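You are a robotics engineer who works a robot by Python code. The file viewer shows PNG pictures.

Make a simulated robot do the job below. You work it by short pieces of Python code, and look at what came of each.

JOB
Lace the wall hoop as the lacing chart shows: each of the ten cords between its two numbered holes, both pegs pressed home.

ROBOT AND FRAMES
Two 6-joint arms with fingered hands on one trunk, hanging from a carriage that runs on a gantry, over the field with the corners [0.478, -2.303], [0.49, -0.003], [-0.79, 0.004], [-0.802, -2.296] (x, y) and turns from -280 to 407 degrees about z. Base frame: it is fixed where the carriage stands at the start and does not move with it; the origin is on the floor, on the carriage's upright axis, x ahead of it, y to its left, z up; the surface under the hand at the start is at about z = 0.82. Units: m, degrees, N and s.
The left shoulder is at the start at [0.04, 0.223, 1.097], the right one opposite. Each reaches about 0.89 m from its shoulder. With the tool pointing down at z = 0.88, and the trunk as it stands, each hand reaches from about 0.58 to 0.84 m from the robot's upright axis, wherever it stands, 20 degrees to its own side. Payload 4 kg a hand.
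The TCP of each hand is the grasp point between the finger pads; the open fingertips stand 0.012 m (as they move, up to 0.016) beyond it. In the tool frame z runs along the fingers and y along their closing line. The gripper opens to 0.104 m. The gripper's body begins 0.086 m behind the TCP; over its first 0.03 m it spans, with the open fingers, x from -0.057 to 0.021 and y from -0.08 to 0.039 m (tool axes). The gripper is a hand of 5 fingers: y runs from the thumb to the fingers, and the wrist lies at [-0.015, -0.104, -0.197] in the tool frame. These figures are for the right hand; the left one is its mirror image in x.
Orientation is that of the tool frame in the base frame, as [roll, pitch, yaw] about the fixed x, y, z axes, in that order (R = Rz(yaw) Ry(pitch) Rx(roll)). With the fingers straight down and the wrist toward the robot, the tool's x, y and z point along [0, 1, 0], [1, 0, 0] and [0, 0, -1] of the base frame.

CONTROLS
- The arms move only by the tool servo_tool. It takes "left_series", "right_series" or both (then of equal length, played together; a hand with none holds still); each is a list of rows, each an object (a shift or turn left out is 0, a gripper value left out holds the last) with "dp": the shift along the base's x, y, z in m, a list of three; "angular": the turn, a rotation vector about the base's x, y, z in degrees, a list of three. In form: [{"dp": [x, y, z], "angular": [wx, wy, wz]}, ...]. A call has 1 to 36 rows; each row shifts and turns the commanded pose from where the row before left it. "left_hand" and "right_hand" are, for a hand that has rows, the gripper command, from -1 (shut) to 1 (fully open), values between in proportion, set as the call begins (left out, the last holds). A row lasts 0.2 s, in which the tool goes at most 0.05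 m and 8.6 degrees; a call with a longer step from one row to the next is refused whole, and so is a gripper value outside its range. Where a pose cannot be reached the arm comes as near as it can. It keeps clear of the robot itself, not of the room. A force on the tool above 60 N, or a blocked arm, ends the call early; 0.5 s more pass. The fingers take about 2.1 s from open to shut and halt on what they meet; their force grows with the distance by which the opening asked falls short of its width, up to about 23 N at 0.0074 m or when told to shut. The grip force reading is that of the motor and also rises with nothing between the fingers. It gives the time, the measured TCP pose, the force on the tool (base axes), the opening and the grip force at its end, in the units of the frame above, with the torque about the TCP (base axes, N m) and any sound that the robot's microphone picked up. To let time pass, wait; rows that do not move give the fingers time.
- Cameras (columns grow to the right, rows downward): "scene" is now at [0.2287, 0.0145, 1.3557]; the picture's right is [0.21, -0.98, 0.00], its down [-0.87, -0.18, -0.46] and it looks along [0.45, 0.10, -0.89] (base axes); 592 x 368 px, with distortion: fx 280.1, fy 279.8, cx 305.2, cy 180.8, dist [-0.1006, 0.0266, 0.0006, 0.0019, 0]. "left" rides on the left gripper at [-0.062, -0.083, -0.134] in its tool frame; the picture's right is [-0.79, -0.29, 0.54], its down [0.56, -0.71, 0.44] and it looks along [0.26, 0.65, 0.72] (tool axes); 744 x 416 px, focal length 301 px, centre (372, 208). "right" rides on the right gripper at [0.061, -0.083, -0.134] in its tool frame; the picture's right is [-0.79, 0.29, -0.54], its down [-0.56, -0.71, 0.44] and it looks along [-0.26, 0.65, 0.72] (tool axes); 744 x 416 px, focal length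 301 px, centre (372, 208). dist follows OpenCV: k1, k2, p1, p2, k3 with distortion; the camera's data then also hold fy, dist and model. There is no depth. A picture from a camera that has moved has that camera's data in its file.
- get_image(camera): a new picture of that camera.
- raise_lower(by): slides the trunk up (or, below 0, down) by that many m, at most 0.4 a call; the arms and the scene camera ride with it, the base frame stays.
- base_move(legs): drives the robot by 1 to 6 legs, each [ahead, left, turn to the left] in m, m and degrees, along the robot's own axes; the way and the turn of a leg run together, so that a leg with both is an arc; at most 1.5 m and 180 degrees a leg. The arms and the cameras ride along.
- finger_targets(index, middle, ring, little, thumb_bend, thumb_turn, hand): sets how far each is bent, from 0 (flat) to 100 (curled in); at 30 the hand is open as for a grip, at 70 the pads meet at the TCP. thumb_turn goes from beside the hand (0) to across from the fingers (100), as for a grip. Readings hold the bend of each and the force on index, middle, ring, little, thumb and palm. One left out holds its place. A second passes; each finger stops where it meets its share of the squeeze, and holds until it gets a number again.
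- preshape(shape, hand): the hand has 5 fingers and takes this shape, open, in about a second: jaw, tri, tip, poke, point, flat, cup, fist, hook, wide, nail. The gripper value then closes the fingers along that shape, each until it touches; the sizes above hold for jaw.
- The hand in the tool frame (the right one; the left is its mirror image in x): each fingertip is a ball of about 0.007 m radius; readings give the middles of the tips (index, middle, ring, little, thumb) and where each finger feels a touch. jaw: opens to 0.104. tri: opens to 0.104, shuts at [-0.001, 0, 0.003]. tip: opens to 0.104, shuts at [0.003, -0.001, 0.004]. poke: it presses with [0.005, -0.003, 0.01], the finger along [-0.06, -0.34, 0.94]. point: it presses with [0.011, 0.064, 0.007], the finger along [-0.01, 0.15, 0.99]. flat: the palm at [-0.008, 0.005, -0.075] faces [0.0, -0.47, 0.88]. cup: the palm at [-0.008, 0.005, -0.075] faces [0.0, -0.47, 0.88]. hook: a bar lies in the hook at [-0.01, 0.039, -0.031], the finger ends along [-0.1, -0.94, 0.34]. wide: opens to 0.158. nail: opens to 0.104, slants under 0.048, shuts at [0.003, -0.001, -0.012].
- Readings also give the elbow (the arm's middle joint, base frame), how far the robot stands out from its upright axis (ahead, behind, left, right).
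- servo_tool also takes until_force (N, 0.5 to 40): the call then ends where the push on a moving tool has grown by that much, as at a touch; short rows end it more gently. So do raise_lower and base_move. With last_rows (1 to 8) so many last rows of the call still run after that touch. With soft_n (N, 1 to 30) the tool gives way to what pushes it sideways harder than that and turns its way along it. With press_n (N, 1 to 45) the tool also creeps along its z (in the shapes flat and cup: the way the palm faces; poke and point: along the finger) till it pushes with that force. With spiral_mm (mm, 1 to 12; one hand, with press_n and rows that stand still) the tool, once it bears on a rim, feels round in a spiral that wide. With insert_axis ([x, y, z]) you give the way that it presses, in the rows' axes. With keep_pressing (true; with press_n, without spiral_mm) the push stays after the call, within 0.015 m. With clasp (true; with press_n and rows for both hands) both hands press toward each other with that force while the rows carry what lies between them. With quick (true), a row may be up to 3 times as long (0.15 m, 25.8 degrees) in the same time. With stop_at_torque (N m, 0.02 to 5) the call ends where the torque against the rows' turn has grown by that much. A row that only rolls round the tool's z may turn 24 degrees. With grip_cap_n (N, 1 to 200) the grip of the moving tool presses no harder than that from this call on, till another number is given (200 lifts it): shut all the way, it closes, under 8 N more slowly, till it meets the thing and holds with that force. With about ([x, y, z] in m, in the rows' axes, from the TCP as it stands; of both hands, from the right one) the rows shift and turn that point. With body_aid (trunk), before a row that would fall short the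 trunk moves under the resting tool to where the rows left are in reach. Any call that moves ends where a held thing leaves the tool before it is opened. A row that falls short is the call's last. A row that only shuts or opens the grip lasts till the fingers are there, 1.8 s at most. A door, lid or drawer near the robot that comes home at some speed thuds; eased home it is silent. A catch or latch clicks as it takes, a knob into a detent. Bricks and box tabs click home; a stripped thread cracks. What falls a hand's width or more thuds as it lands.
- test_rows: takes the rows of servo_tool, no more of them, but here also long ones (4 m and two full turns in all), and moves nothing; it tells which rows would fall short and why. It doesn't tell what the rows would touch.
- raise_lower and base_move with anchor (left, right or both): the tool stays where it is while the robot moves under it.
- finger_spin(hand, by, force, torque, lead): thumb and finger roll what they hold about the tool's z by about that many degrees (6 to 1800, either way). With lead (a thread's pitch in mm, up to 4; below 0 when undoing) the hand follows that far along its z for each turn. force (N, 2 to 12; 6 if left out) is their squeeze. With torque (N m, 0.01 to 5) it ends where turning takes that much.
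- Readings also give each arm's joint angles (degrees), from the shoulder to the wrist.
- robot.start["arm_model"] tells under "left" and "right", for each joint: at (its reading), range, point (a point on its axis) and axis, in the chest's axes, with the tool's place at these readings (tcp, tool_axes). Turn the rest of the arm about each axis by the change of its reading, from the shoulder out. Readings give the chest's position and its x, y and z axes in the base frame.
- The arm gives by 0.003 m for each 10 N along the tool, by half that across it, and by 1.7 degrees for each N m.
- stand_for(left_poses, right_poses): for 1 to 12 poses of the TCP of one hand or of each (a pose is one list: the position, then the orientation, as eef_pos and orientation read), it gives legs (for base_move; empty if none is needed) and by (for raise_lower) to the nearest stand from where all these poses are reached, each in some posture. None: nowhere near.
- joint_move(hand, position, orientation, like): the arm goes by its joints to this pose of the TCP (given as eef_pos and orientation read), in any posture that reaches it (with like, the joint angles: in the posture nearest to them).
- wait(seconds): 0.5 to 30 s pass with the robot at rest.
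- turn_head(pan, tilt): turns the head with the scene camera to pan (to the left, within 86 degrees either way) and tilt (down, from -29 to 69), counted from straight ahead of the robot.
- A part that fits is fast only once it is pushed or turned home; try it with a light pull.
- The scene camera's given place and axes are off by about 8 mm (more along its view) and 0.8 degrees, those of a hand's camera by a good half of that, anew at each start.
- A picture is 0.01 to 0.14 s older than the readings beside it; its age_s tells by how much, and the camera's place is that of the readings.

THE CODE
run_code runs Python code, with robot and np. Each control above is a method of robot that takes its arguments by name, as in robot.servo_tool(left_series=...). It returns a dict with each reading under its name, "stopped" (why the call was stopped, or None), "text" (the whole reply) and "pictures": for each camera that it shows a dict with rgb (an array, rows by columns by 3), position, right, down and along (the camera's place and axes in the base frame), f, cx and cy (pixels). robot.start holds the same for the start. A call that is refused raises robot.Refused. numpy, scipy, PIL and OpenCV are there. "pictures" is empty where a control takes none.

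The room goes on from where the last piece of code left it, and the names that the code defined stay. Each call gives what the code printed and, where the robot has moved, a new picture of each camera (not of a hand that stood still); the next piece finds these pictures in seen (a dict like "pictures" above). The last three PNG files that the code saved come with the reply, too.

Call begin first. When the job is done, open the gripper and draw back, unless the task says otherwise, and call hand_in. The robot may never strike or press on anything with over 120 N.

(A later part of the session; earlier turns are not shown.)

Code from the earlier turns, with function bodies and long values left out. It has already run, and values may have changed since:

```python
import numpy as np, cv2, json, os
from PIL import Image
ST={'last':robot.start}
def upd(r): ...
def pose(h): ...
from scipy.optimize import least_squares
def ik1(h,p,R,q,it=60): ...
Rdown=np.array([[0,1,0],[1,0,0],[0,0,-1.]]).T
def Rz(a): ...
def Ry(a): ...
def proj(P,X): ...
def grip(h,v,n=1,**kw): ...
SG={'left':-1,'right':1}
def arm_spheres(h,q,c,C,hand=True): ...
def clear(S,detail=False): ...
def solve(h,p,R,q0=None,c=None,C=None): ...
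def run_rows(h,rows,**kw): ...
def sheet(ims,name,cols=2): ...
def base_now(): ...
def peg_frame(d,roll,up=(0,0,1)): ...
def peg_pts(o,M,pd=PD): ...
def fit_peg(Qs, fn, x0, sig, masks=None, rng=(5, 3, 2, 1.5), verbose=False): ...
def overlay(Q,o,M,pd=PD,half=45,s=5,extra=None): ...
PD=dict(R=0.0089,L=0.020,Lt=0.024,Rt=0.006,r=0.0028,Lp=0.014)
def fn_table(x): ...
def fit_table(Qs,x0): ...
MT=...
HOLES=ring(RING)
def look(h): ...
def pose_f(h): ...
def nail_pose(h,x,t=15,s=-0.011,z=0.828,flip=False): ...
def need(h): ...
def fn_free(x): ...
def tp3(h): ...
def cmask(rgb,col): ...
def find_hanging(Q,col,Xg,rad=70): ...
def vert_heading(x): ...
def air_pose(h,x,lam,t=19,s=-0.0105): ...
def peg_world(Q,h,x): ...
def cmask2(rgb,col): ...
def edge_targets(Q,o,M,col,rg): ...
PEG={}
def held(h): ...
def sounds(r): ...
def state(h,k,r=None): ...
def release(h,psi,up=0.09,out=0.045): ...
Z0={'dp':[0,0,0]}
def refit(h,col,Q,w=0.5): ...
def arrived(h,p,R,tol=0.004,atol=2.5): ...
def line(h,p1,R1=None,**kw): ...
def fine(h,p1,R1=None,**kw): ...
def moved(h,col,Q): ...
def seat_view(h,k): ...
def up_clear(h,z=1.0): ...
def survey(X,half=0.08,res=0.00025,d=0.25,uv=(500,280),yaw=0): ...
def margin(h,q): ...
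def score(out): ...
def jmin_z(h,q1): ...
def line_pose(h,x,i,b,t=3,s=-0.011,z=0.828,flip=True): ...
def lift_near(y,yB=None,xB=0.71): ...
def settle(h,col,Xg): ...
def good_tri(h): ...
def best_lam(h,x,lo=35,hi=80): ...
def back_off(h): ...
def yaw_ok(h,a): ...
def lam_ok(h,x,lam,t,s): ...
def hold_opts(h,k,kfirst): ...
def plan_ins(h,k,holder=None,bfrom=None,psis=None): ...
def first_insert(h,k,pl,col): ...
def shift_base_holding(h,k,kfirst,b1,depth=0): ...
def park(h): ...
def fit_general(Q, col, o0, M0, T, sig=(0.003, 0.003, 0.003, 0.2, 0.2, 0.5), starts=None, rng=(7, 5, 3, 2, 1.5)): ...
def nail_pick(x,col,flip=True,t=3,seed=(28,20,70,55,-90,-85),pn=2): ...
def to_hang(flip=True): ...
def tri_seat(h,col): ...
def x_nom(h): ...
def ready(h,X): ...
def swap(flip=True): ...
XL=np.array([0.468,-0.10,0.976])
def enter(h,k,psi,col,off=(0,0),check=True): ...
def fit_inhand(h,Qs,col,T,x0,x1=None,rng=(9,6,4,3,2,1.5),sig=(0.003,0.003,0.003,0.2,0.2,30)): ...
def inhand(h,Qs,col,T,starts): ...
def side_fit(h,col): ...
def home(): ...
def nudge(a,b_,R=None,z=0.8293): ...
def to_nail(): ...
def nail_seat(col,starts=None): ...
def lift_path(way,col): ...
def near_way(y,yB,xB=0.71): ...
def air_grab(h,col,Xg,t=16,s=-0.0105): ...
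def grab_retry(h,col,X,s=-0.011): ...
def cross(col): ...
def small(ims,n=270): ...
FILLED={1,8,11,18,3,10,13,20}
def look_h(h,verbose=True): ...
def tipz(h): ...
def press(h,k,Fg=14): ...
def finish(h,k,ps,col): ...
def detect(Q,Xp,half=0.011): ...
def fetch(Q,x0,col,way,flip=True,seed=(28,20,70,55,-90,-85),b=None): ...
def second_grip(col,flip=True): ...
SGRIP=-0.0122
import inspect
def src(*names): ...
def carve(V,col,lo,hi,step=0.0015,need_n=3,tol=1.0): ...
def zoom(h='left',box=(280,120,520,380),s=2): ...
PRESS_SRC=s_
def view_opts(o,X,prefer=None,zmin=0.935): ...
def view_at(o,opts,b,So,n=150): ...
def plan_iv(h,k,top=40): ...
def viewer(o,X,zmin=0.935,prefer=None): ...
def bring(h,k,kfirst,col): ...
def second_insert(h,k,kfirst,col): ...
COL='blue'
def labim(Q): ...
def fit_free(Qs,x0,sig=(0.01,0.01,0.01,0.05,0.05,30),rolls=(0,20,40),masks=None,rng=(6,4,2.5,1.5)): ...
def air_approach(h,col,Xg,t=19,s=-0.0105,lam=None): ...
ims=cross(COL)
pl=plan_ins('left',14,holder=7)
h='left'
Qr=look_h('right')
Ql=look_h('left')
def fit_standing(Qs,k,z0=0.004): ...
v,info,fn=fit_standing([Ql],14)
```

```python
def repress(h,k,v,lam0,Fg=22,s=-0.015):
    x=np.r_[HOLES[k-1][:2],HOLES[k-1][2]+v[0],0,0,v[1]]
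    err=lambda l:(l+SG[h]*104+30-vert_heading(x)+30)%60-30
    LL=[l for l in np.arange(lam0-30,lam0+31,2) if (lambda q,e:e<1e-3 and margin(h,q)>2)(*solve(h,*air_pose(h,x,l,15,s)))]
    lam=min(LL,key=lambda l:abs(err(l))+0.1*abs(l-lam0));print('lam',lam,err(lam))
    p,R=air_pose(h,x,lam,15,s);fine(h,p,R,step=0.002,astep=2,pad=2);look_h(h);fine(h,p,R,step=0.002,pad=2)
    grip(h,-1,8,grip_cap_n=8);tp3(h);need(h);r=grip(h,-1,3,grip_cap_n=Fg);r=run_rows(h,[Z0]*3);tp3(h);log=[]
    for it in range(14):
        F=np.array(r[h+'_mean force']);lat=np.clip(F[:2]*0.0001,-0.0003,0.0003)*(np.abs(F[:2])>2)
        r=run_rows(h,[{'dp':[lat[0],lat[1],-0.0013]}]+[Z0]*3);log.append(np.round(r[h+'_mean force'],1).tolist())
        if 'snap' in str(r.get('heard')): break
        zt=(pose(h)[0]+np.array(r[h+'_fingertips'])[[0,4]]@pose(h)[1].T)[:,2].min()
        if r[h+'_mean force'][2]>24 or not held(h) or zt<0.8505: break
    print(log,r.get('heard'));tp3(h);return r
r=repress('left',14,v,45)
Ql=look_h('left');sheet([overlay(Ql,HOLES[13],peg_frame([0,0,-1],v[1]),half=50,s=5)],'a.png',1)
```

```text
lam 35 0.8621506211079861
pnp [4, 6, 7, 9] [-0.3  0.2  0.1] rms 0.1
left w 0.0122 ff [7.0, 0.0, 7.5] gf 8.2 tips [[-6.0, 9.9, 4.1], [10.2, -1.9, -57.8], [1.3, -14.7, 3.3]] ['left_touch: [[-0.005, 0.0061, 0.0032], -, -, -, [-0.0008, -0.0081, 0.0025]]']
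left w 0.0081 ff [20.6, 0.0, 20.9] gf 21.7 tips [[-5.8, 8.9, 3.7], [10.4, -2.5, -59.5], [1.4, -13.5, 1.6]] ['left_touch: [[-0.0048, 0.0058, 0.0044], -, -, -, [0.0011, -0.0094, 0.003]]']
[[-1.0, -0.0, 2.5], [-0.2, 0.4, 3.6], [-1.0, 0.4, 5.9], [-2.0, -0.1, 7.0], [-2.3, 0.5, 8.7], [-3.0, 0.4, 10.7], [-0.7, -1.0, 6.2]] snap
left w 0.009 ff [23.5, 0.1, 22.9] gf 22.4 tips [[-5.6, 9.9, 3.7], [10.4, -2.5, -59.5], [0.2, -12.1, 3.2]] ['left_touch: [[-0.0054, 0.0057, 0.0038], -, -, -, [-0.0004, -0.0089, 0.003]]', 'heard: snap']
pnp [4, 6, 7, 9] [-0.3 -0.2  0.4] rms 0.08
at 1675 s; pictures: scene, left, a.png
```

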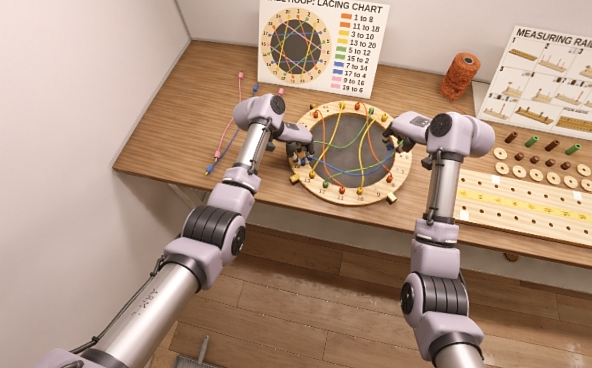

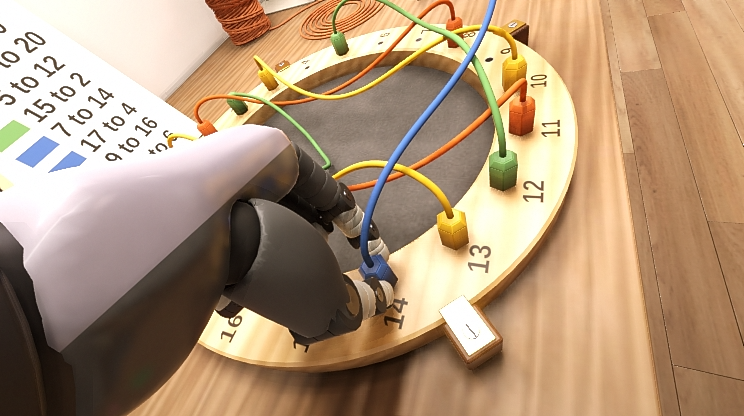

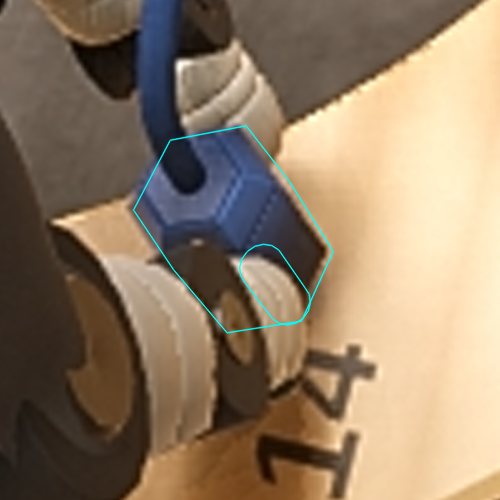

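```python
def pull(h,r):
    for it in range(5):
        Fz=r[h+'_mean force'][2]
        if Fz<-1.0: break
        r=run_rows(h,[{'dp':[0,0,min(0.003,max(0.0008,(Fz+1.5)*0.0004))]}]+[Z0]*3)
    print('pull',r[h+'_mean force'],r.get('heard'))
FILLED.add(14);pull('left',r);release('left',-55,out=0.025);need('right')
exec(PRESS_SRC.replace('Fg=14','Fg=20'))
ims=[seat_view('left',14)]+bring('right',7,14,COL);small(ims)
```

```text
pull [0.57, -0.55, -0.35] None
released [0.1, 0.5, -0.3] [] []
[-0.238 -0.165  0.     1.295] 15 14
base [-0.2384 -0.1648  0.0286  1.2951]
viewer [ 0.5339 -0.1917  0.9512] 26 114 0.23
pnp [4, 7, 9, 16, 17] [-0.2  0.5  0.4] rms 0.1
pnp [4, 6] [ 0.3  0.1 -0.2] rms 0.09
right tilt [-14.    2.1] roll 14 off [-0.7 -2.7  1.8] score [28.5 88. ] tip [-2.5  1.2 30.9] touch [1.  0.3]
at 1700 s; pictures: scene, right, left, a.png
```

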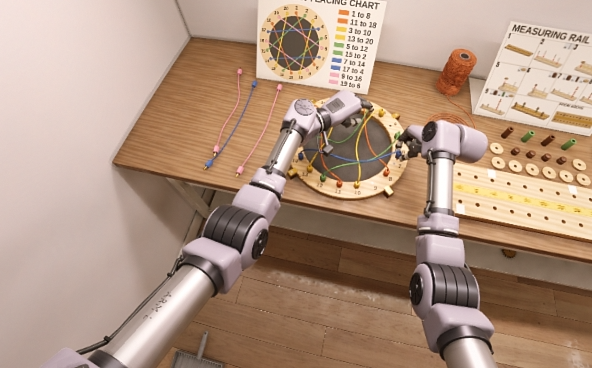

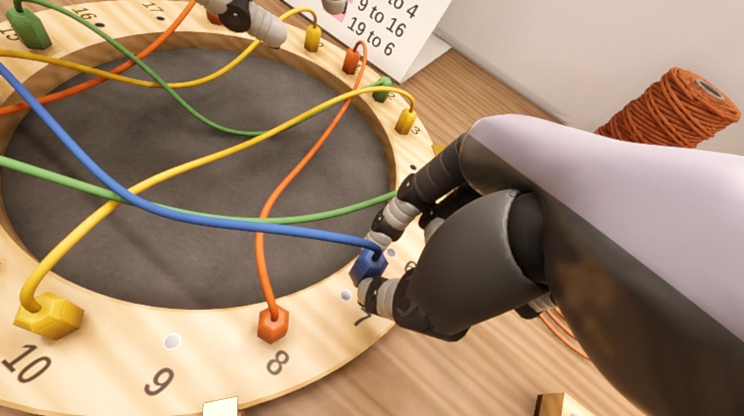

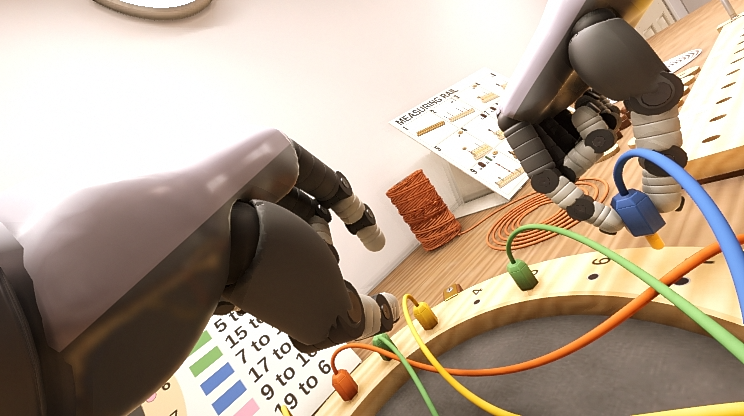

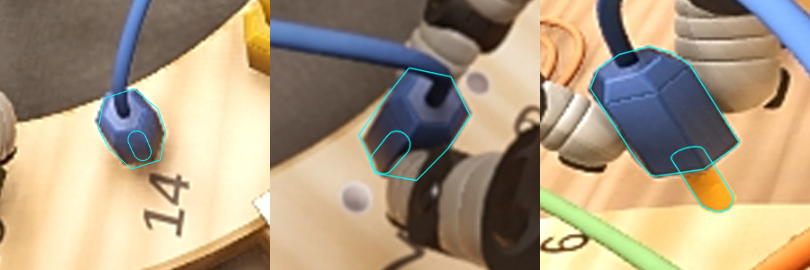

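```python
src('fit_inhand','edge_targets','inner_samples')
h='right';Qh=look_h(h);Qo=look_h('left');xn=PEG[h].copy();print(xn);tp3(h)
v=np.array([xn[0],xn[1],xn[2]])-MT[h][0];v/=np.linalg.norm(v)
xo=xn.copy();xo[:3]-=v*0.0035
ims=[]
for x in(xn,xo):
    o,M,_=peg_world(Qh,h,x);ims+=[overlay(Qh,o,M,half=40,s=5),overlay(Qo,o,M,half=50,s=4)]
sheet(ims,'a.png',2)
```

```text
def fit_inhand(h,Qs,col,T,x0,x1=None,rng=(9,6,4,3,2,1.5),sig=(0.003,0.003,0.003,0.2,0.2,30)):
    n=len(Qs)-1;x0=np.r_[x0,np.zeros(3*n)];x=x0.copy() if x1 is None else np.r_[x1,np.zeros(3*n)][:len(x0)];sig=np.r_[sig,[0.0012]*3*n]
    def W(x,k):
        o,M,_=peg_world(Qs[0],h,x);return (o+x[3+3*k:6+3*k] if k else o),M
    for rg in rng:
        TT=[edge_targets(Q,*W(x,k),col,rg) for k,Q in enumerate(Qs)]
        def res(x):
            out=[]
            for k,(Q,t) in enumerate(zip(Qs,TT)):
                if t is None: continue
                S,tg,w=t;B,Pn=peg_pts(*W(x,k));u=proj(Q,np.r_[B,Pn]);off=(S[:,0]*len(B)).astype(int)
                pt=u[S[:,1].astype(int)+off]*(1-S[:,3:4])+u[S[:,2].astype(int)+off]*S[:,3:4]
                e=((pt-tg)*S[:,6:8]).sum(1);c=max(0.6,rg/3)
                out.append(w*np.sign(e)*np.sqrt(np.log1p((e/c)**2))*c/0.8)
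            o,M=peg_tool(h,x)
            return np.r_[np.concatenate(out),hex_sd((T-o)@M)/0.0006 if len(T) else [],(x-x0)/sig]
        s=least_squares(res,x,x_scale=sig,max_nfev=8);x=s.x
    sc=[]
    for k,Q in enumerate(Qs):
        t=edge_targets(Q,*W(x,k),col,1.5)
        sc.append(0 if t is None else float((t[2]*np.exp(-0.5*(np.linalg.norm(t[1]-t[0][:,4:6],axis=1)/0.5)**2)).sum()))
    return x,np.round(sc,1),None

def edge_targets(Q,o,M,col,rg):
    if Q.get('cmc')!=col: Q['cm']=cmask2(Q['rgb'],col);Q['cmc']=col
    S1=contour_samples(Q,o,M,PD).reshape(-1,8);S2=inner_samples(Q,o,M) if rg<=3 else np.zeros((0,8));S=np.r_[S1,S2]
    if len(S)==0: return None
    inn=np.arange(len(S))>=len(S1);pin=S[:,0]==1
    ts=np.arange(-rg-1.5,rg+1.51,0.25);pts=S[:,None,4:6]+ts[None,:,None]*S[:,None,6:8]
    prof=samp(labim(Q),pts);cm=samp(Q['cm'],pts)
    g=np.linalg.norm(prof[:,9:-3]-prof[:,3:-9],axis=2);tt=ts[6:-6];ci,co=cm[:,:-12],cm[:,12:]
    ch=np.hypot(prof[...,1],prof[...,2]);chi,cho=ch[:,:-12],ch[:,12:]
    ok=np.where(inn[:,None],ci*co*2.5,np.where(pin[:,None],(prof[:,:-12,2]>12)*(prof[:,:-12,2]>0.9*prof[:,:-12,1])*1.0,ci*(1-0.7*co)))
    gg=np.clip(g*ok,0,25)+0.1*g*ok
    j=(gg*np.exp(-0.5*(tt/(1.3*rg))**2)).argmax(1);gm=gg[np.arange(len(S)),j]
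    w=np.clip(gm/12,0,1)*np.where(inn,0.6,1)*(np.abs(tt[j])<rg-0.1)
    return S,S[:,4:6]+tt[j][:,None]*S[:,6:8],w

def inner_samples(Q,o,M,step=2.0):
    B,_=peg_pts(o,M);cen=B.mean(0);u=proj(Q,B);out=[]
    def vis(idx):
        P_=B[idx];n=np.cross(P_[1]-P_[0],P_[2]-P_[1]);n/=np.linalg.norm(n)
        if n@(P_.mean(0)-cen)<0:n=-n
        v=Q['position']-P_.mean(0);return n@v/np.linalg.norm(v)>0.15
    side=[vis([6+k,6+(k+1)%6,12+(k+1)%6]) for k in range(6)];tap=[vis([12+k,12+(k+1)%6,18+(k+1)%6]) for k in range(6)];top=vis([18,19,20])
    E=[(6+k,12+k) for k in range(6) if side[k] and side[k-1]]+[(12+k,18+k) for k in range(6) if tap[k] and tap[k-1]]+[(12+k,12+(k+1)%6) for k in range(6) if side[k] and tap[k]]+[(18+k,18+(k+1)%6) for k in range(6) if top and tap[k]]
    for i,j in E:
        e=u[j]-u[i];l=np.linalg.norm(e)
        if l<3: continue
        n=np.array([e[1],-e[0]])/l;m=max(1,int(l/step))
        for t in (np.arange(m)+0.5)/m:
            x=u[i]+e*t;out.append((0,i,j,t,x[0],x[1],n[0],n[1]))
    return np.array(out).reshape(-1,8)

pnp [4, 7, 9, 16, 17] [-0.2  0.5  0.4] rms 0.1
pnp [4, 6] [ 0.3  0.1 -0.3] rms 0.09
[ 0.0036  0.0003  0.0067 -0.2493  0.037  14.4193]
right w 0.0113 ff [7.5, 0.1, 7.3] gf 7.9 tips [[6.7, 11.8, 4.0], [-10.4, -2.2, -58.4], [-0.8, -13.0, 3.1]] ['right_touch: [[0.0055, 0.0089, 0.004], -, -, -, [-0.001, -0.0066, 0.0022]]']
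at 1700 s; pictures: a.png
```

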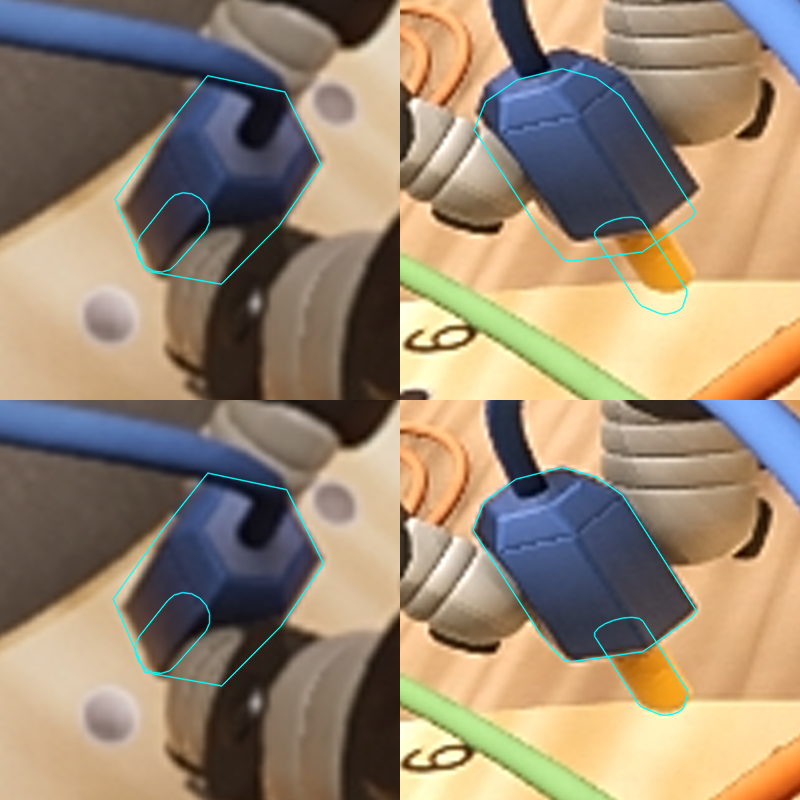

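```python
exec(inspect.getsource(fit_inhand).replace('/0.0006 if len(T)','/(0.003 if n else 0.0008) if len(T)').replace('[0.0012]*3*n','[0.0006]*3*n'))
exec(inspect.getsource(inhand).replace('-2*np.sum(tr**2)','-0.2*np.sum(tr**2)'))
PEG[h]=xo;ims=side_fit(h,COL);k=7;ps=ST['ps']
ims+=enter(h,k,ps,COL)
Qo=look_h('left');Qh=look_h(h,False);o,M,_=peg_world(Qh,h,PEG[h])
small(ims+[overlay(Qo,o,M,half=50,s=5,extra=HOLES[[k-1]])])
```

```text
pnp [4, 7, 9, 16, 17] [-0.2  0.5  0.4] rms 0.11
pnp [4, 6] [ 0.3  0.1 -0.3] rms 0.09
right tilt [-15.5   2.3] roll 15 off [ 0.1 -0.6  0.3] score [24.7 82.6] tip [-2.6 -0.4 28.5] touch [ 2.6 -1. ]
pnp [4, 9, 17] [ 0.2  0.5 -0.1] rms 0.05
own-view tip change [0.5 0.3 0.7] [30.9]
align [[1.3, 0.8, 3.2], [-0.6, 0.4, 2.1]]
tip [-0.4  0.4 -2.4] F [0.8, 0.0, 0.1] mean [0.28, 0.45, 0.23] ff [7.4, 0.0, 7.3] []
pnp [4, 6] [ 0.3  0.1 -0.3] rms 0.08
at 1705 s; pictures: scene, right, a.png
```

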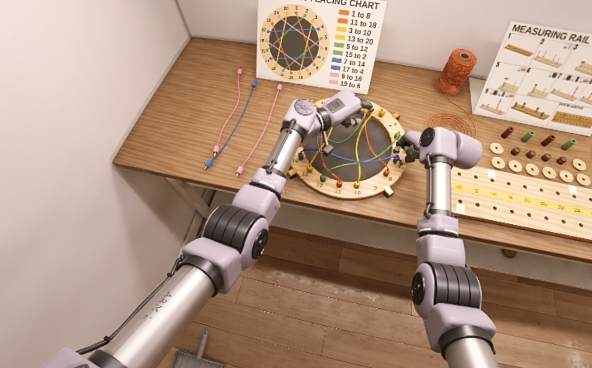

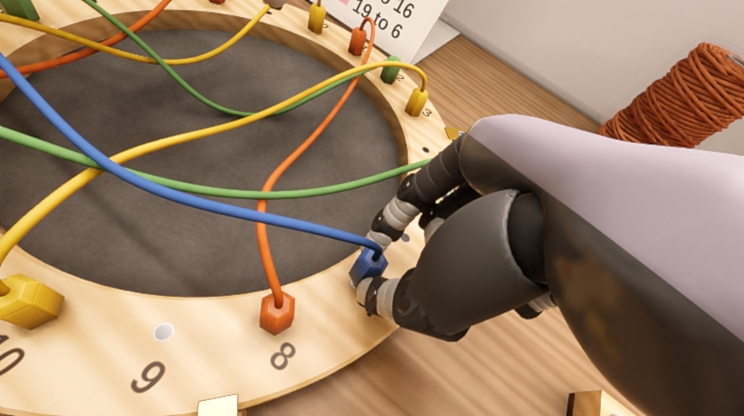

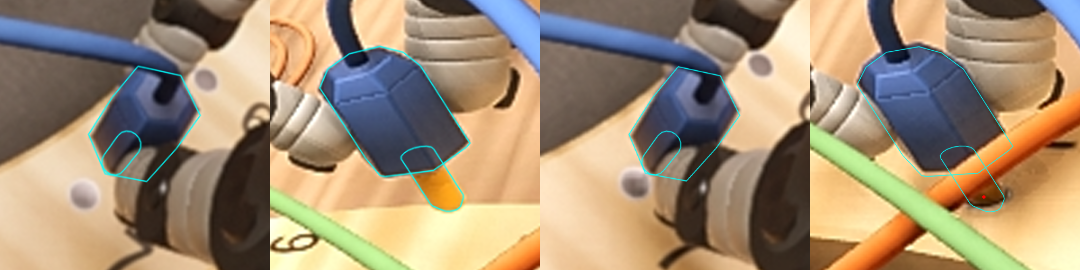

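```python
press(h,k);release(h,ps,out=0.03)
sheet([seat_view('right',7),seat_view('left',7)],'a.png',2)
```

```text
tip [ 0.   0.1 -8. ] F [0.8, 0.5, 1.7] mean [0.29, -0.2, 1.77] ff [8.3, 0.1, 8.0] []
push [3.3, 5.1, 7.0, 9.4, 10.9, 12.3, 6.7] snap tip [  0.4   0.3 -15.8]
pull [3.39, 1.31, -1.26] None
released [-1.1, -0.4, -0.8] [] []
at 1721 s; pictures: scene, right, a.png
```

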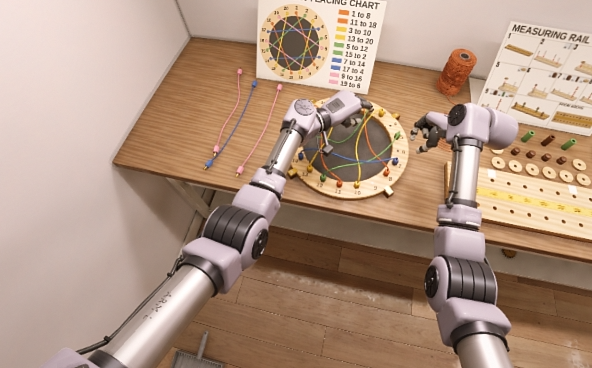

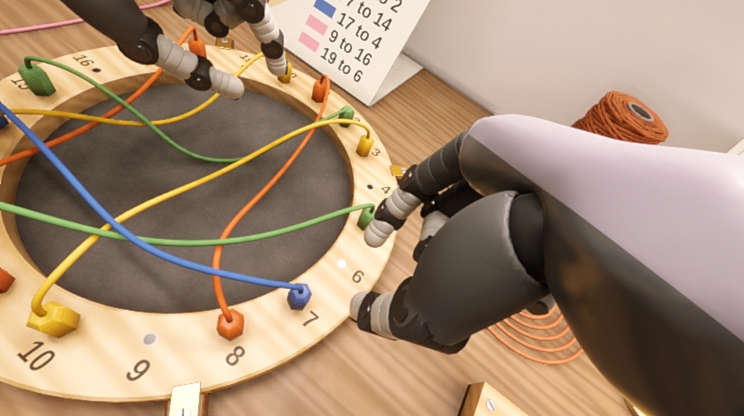

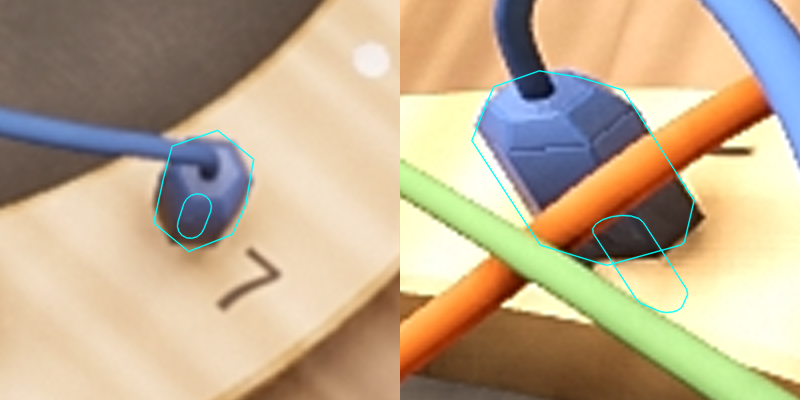

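```python
home();COL='blue'
Q=survey([0.355,0.245],0.075,0.0003,0.25)
x=fit_table([Q],[0.338,0.254,160]);Image.fromarray(overlay(Q,*fn_table(x),half=55,s=5)).save('b.png')
```

```text
base [-0.1793 -0.1285  0.0344  1.2959]
peg [  0.3389   0.2527 161.1088] 85 0.08 0.94
at 1736 s; pictures: scene, right, left, a.png, b.png
```

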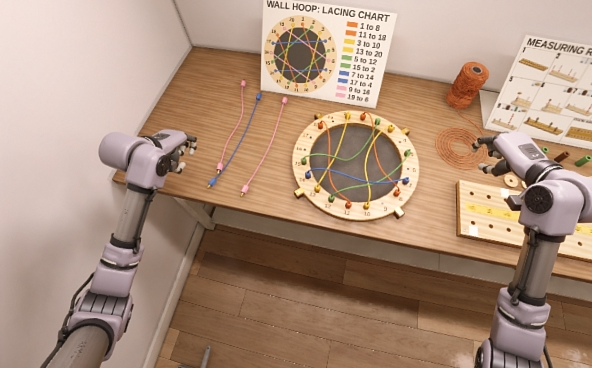

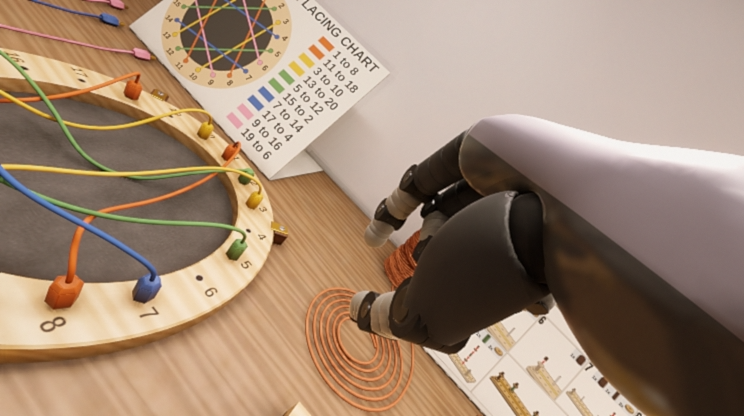

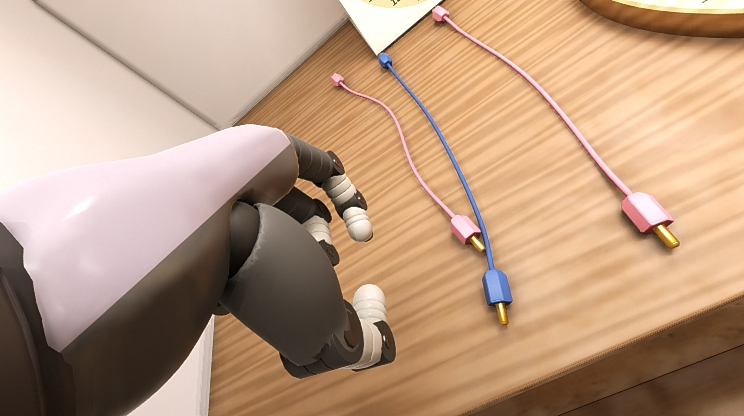

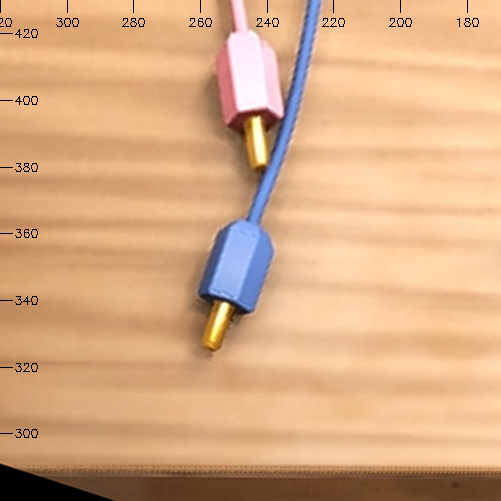

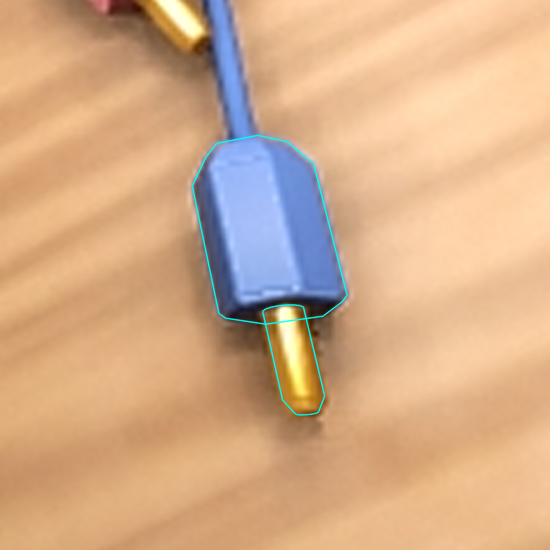

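```python
p,R=nail_pose('left',x,t=3,flip=True);print(p+np.array(ST['last']['left_fingertips'])@R.T)
for b in((-0.18,-0.13),(-0.1,-0.13),(-0.14,-0.13),(-0.14,-0.2)):
    b=np.r_[b,0,1.295];c=np.array([b[0],b[1],b[3]]);o_=[]
    for pp,RR in [(p,R),(p+[0,0,0.05],R)]+[(np.array(a),Rz(yw)@Ry(pt)@Rdown) for a,yw,pt in near_way(0.225,0.21,0.71)]:
        q,e=ik1('left',pp-c,RR,np.array([28,20,70,55,-90,-85.]),it=40);o_.append((round(e,3),round(margin('left',q)),round(clear(arm_spheres('left',q,c,np.eye(3))),3)))
        if pp is p: print(q.round(0))
    print(b,np.array(o_).tolist())
```

```text
[[0.3415 0.2284 0.8288]
 [0.3624 0.251  0.8631]
 [0.3781 0.2529 0.8728]
 [0.3945 0.2538 0.8791]
 [0.3549 0.2685 0.8281]]
[  42.   22.   46.   54. -103. -110.]
[-0.18  -0.13   0.     1.295] [[0.0, 12.0, 0.021], [0.0, 5.0, 0.071], [0.0, 31.0, 0.161], [0.0, 48.0, 0.151], [0.0, 50.0, 0.148], [0.0, 51.0, 0.165]]
[  20.   30.   78.   69. -105.  -97.]
[-0.1   -0.13   0.     1.295] [[0.0, 10.0, 0.021], [0.0, 7.0, 0.071], [0.0, 35.0, 0.161], [0.0, 40.0, 0.151], [0.0, 44.0, 0.147], [0.0, 39.0, 0.164]]
[  30.   26.   65.   62. -106. -102.]
[-0.14  -0.13   0.     1.295] [[0.0, 9.0, 0.021], [0.0, 5.0, 0.071], [0.0, 35.0, 0.161], [0.0, 49.0, 0.151], [0.0, 54.0, 0.147], [0.0, 49.0, 0.164]]
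[  39.   30.   45.   60. -105. -115.]
[-0.14  -0.2    0.     1.295] [[0.0, 10.0, 0.021], [0.0, 4.0, 0.071], [0.0, 36.0, 0.161], [0.0, 51.0, 0.152], [0.0, 53.0, 0.148], [0.0, 55.0, 0.165]]
at 1736 s; pictures: none, as the robot has not moved
```

```python
ims=fetch(Q,list(x),COL,near_way(0.222,0.21,xB=0.71),flip=True,seed=(42,22,46,54,-103,-110))
```

```text
peg [  0.339    0.2527 160.8598] 85 0.09 0.94
STOPPED stopped in row 10 (left hand): the force on the tool changed by as much as was asked; the commanded pose now lies on the row's line, as far along as the tool got
down [0.1 1.9 0.5] ['left_touch: [-, -, -, -, [-0.0055, -0.0165, -0.0052]]']
['left_touch: [[-0.0056, 0.0076, -0.0124], -, -, -, [-0.0001, -0.011, -0.0132]]']
seat: s -10.0 off 0.1 roll 59 score 64 w 0.0138
seat: s -10.4 off 0.0 roll 59 score 71 w 0.0138
seat: s -11.1 off 0.1 roll 1 score 66 w 0.0134
seat: s -9.8 off 0.7 roll 60 score 78 w 0.0134
seat: s -10.8 off 1.7 roll 44 score 70 w 0.0127
seen [ 0.4883 -0.1736  0.9604 -0.0388  0.0224  2.9755] 0.11 -42 -69 -48.0 -1
near err [ 0.1 -0.5  0.7] (0.03, np.float64(-2.5))
tri seat: s -13.2 off 4.6 roll 25 tilt [-17.   1.] score 48 gap 25.7
regrip
right w 0.0106 ff [7.4, 0.0, 7.1] gf 8.0 tips [[6.6, 11.6, 4.0], [-9.5, -2.7, -58.0], [-1.1, -12.9, 3.2]] ['right_touch: [[0.0056, 0.0072, 0.0031], -, -, -, [0.0022, -0.0081, 0.0045]]']
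seen [ 0.4862 -0.1748  0.9574 -0.0254  0.0337  9.4301] 0.06 -39 -69 -54.0 -1
near err [-0.9 -0.7 -0.9] (0.08, np.float64(-0.9))
regrip
right w 0.0003 ff [0.0, 0.0, 0.1] gf 7.5 tips [[6.6, 1.5, 4.3], [-10.0, -2.1, -59.6], [-2.9, -3.2, 4.1]] []
seen [ 0.4903 -0.1801  0.9565 -0.0032  0.0356 11.8124] 0.07 -39 -72 -57.0 -1
near err [ 0.1  1.3 -2. ] (0.04, np.float64(7.2))
tri seat: s -11.3 off 2.1 roll 33 tilt [-16.   0.] score 51 gap 26.2
at 1835 s; pictures: scene, right, left, a.png
```

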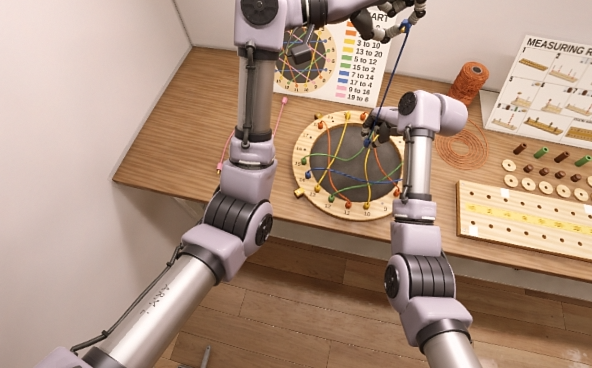

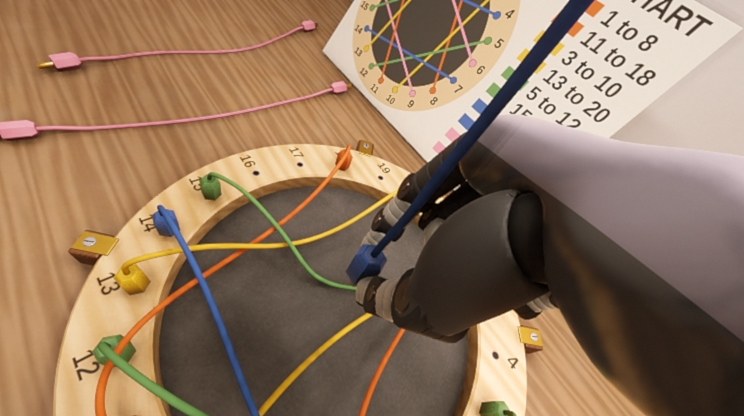

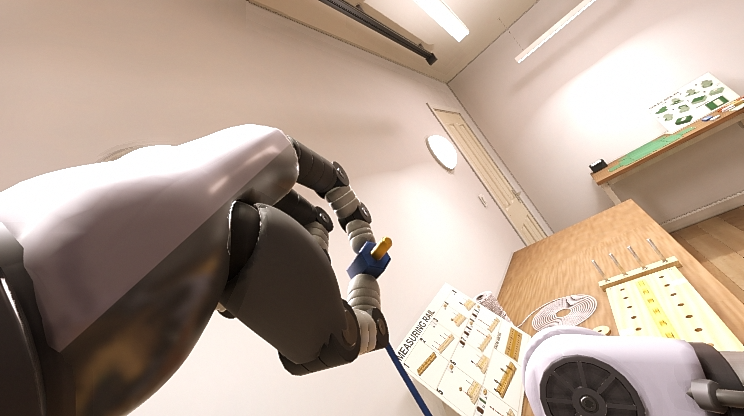

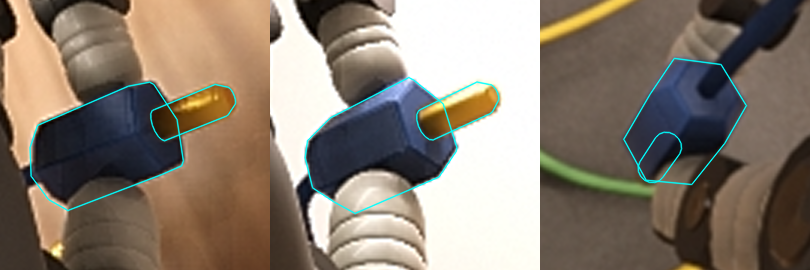

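```python
upd(robot.wait(seconds=1.5));im,s_,off,x=tri_seat('right',COL);tp3('right');assert abs(off)<0.0028
swap(True);ready('left',XL);need('right');im2,s_,off,x=tri_seat('right',COL);tp3('right');sheet([im,im2],'a.png',2)
```

```text
tri seat: s -10.9 off 2.2 roll 32 tilt [-17.  -0.] score 50 gap 26.2
right w 0.0125 ff [6.7, 0.1, 6.7] gf 7.7 tips [[7.1, 12.0, 4.0], [-10.1, -2.9, -57.9], [-0.6, -13.0, 3.8]] ['right_touch: [[0.0053, 0.0079, 0.0025], -, -, -, [0.0013, -0.007, 0.0022]]']
tri seat: s -12.0 off 2.5 roll 30 tilt [-17.   1.] score 54 gap 26.0
right w 0.0124 ff [6.7, 0.0, 6.6] gf 7.8 tips [[7.1, 12.0, 4.0], [-10.1, -2.9, -57.9], [-0.8, -12.7, 2.3]] ['right_touch: [[0.0045, 0.0083, 0.0031], -, -, -, [0.0007, -0.0071, 0.0028]]']
at 1855 s; pictures: scene, right, left, a.png
```

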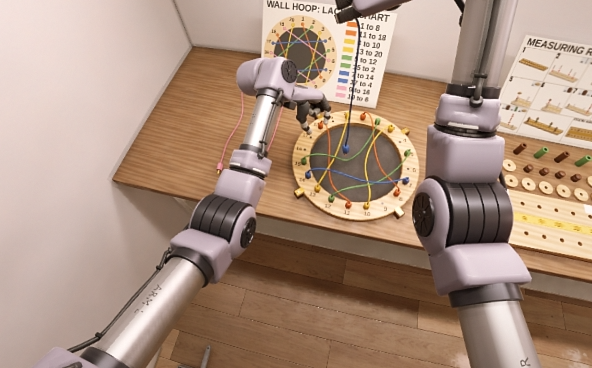

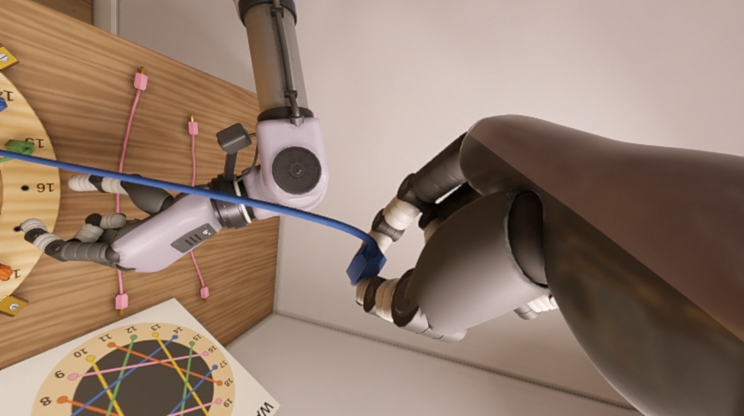

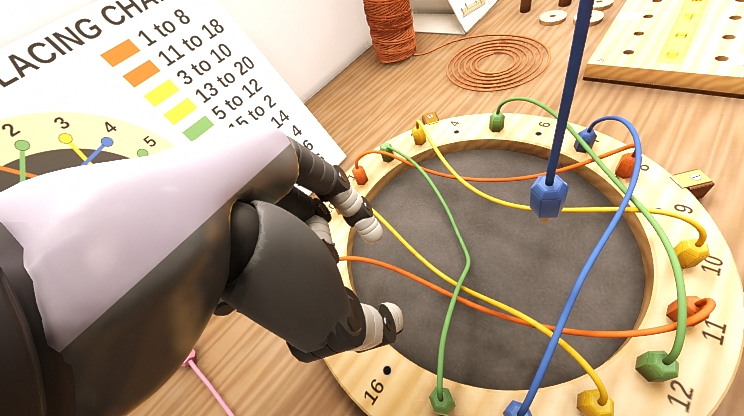

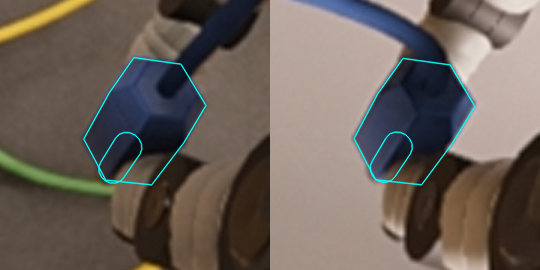

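```python
def blob(Q,col,Xg,rad=60):
    m=cv2.morphologyEx(cmask(Q['rgb'],col),cv2.MORPH_CLOSE,np.ones((3,3),np.uint8));u=proj(Q,Xg)[0]
    D=cv2.distanceTransform(m,cv2.DIST_L2,5);yy,xx=np.mgrid[:D.shape[0],:D.shape[1]]
    D=D*(np.hypot(xx-u[0],yy-u[1])<rad);w=np.clip(D-0.6*D.max(),0,None);j=np.unravel_index(D.argmax(),D.shape);w=w*(np.hypot(xx-j[1],yy-j[0])<22)
    return np.array([(xx*w).sum(),(yy*w).sum()])/w.sum()
def settle(h,col,Xg):
    C=[]
    for it in range(40):
        upd(robot.wait(seconds=0.5));Q=look(h);C.append(blob(Q,col,Xg))
        if len(C)>=4 and np.ptp(np.array(C[-4:]),axis=0).max()<0.9: break
    print('settle',len(C),np.ptp(np.array(C[:4]),axis=0).round(1),np.ptp(np.array(C[-4:]),axis=0).round(1));return Q
ims=grab_retry('left',COL,np.array([0.466,-0.11,0.972]),s=SGRIP);tp3('left');ims+=cross(COL);small(ims)
pl=plan_ins('left',17,holder=4);print(pl,tipz('left'),tipz('right'))
```

```text
settle 6 [1.6 1.9] [0.2 0.2]
seen [ 0.4585 -0.1197  0.9593 -0.0378 -0.0379 10.3892] 0.19 33 48 33.0 -1
far [ 0.4585 -0.1198  0.959  -0.0387 -0.0368  8.7747] 0.19 0.9 lam 33.0
mid [  0.4548  -0.1064   0.9805   0.0204   0.0273 -10.0802] 0.18 0.83
joint [  0.4571  -0.1085   0.9781  -0.0235  -0.0389 -20.577 ] 0.43 0.71

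Traceback (most recent call last):
  File "code172", line 12, in <module>
    ims=grab_retry('left',COL,np.array([0.466,-0.11,0.972]),s=SGRIP);tp3('left');ims+=cross(COL);small(ims)
  File "code108", line 5, in grab_retry
    ims=air_grab(h,col,X,t=15,s=s);upd(robot.wait(seconds=0.7))
  File "code107", line 31, in air_grab
    with contextlib.redirect_stdout(buf): x,ims,info,e=air_approach(h,col,Xg,t,s,lam=lam)
                                                       ~~~~~~~~~~~~^^^^^^^^^^^^^^^^^^^^^^
  File "code158", line 17, in air_approach
    if info['med']>0.4 or info['inl']<0.72: sheet(ims,'a.png',2);raise Exception('poor fit')
                                                                 ^^^^^^^^^^^^^^^^^^^^^^^^^^^
Exception: poor fit
at 1862 s; pictures: scene, left, a.png
```

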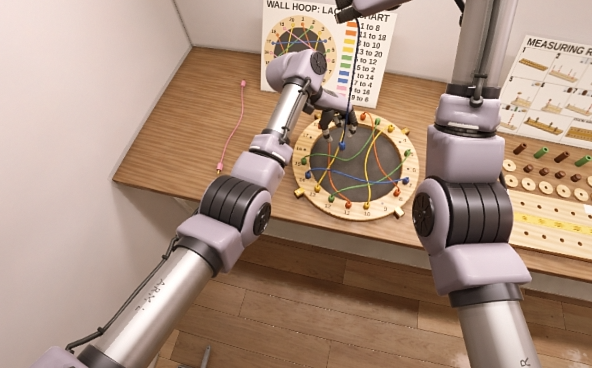

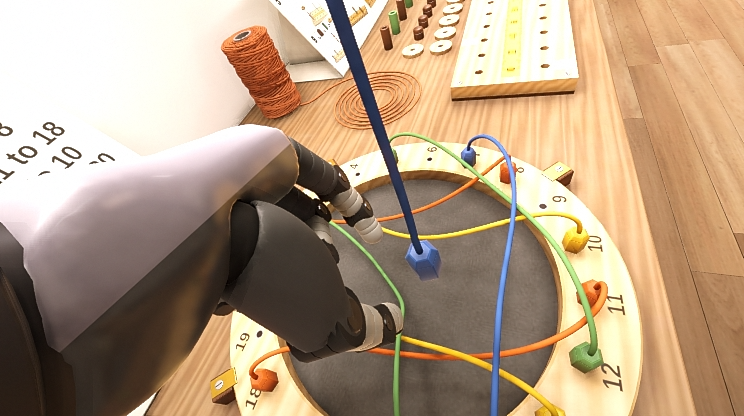

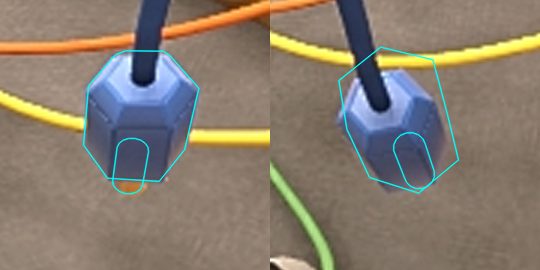

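```python
def fit_free(Qs,x0,sig=(0.01,0.01,0.01,0.05,0.05,30),rolls=(0,20,40),masks=None,rng=(6,4,3,2,1.5)):
    best=None;sig=np.r_[sig[:3],0.02,0.02,sig[5]]
    for rl in rolls:
        xp=np.r_[x0[:3],0,0,x0[5]+rl];x=xp.copy()
        for rg in rng:
            TT=[edge_targets(Q,*fn_free(x)[:2],COL,rg) for Q in Qs];c=max(0.6,rg/3)
            def errs(x):
                B,Pn=peg_pts(*fn_free(x));out=[]
                for Q,(S,tg,w) in zip(Qs,TT):
                    u=proj(Q,np.r_[B,Pn]);off=(S[:,0]*len(B)).astype(int)
                    pt=u[S[:,1].astype(int)+off]*(1-S[:,3:4])+u[S[:,2].astype(int)+off]*S[:,3:4];out.append(((pt-tg)*S[:,6:8]).sum(1))
                return np.concatenate(out)
            w=np.concatenate([t[2] for t in TT])
            def res(x):
                e=errs(x);return np.r_[w*np.sign(e)*np.sqrt(np.log1p((e/c)**2))*c/0.6,(x-xp)/sig]
            x=least_squares(res,x,x_scale=sig,max_nfev=10).x
        e=np.abs(errs(x));k=w>0.3;sc=float((w*np.exp(-0.5*(e/0.5)**2)).sum())
        info=dict(n=int(k.sum()),med=round(float(np.median(e[k])),2) if k.any() else 9,inl=round(float((e[k]<0.7).mean()),2) if k.any() else 0,sc=round(sc,1))
        if best is None or sc>best[0]: best=(sc,x,info)
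    return best[1],best[2]
Q=look('left');x,info=find_hanging(Q,COL,np.array([0.4585,-0.1197,0.97]),rad=40);print(x,info)
x2,info=fit_free([Q],[0.4585,-0.1197,0.959,0,0,0],rolls=(0,15,30,45));print(x2,info)
sheet([overlay(Q,*fn_free(v),half=35,s=7) for v in(x,x2)],'a.png',2)
```

```text
[ 0.4681 -0.1163  0.9529 -0.012  -0.0595  5.1413] {'n': 102, 'med': 0.43, 'inl': 0.71, 'sc': 52.6}
[ 0.4601 -0.1162  0.9585  0.0004 -0.001  52.1952] {'n': 29, 'med': 0.46, 'inl': 0.79, 'sc': 13.0}
at 1864 s; pictures: a.png
```

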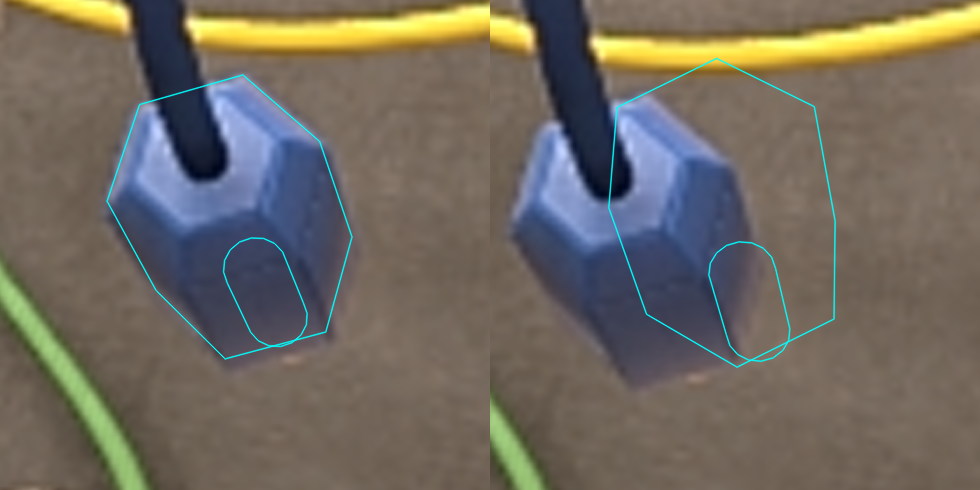

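```python
C=[]
for it in range(10):
    upd(robot.wait(seconds=0.5));Q=look('left');C.append(np.r_[ST['last']['t'],blob(Q,COL,np.array([0.468,-0.116,0.965]),40)])
print(np.array(C).round(2));print(pose('right')[0],base_now(),pose('left')[0])
u=C[-1][1:].astype(int);cr=Q['rgb'][u[1]-35:u[1]+35,u[0]-35:u[0]+35]
L=cv2.cvtColor(cr.astype(np.float32)/255,cv2.COLOR_RGB2LAB)
f=lambda a:cv2.resize(a,(420,420),interpolation=cv2.INTER_NEAREST)
g=lambda a:np.dstack([np.clip(a,0,255).astype(np.uint8)]*3)
sheet([f(cr),f(g(cmask2(cr,COL)*255)),f(g(128-L[...,2]*5))],'a.png',3);print(L[5,5],L[48,38],L[52,40])
```

```text
[[1864.4   414.24  259.3 ]
 [1864.9   415.59  258.3 ]
 [1865.6   417.54  258.24]
 [1866.1   417.74  257.6 ]
 [1866.6   417.78  257.74]
 [1867.1   417.7   257.63]
 [1867.6   417.87  257.72]
 [1868.2   417.85  257.75]
 [1868.7   417.83  257.63]
 [1869.2   417.71  257.62]]
[ 0.495  -0.0811  1.309 ] [-0.1793 -0.1286  0.0286  1.2959] [ 0.4897 -0.1011  0.973 ]
[48.584   3.3906 15.9688] [ 29.2542   4.3438 -14.1094] [ 29.9133   4.9375 -11.7812]
at 1869 s; pictures: scene, a.png
```

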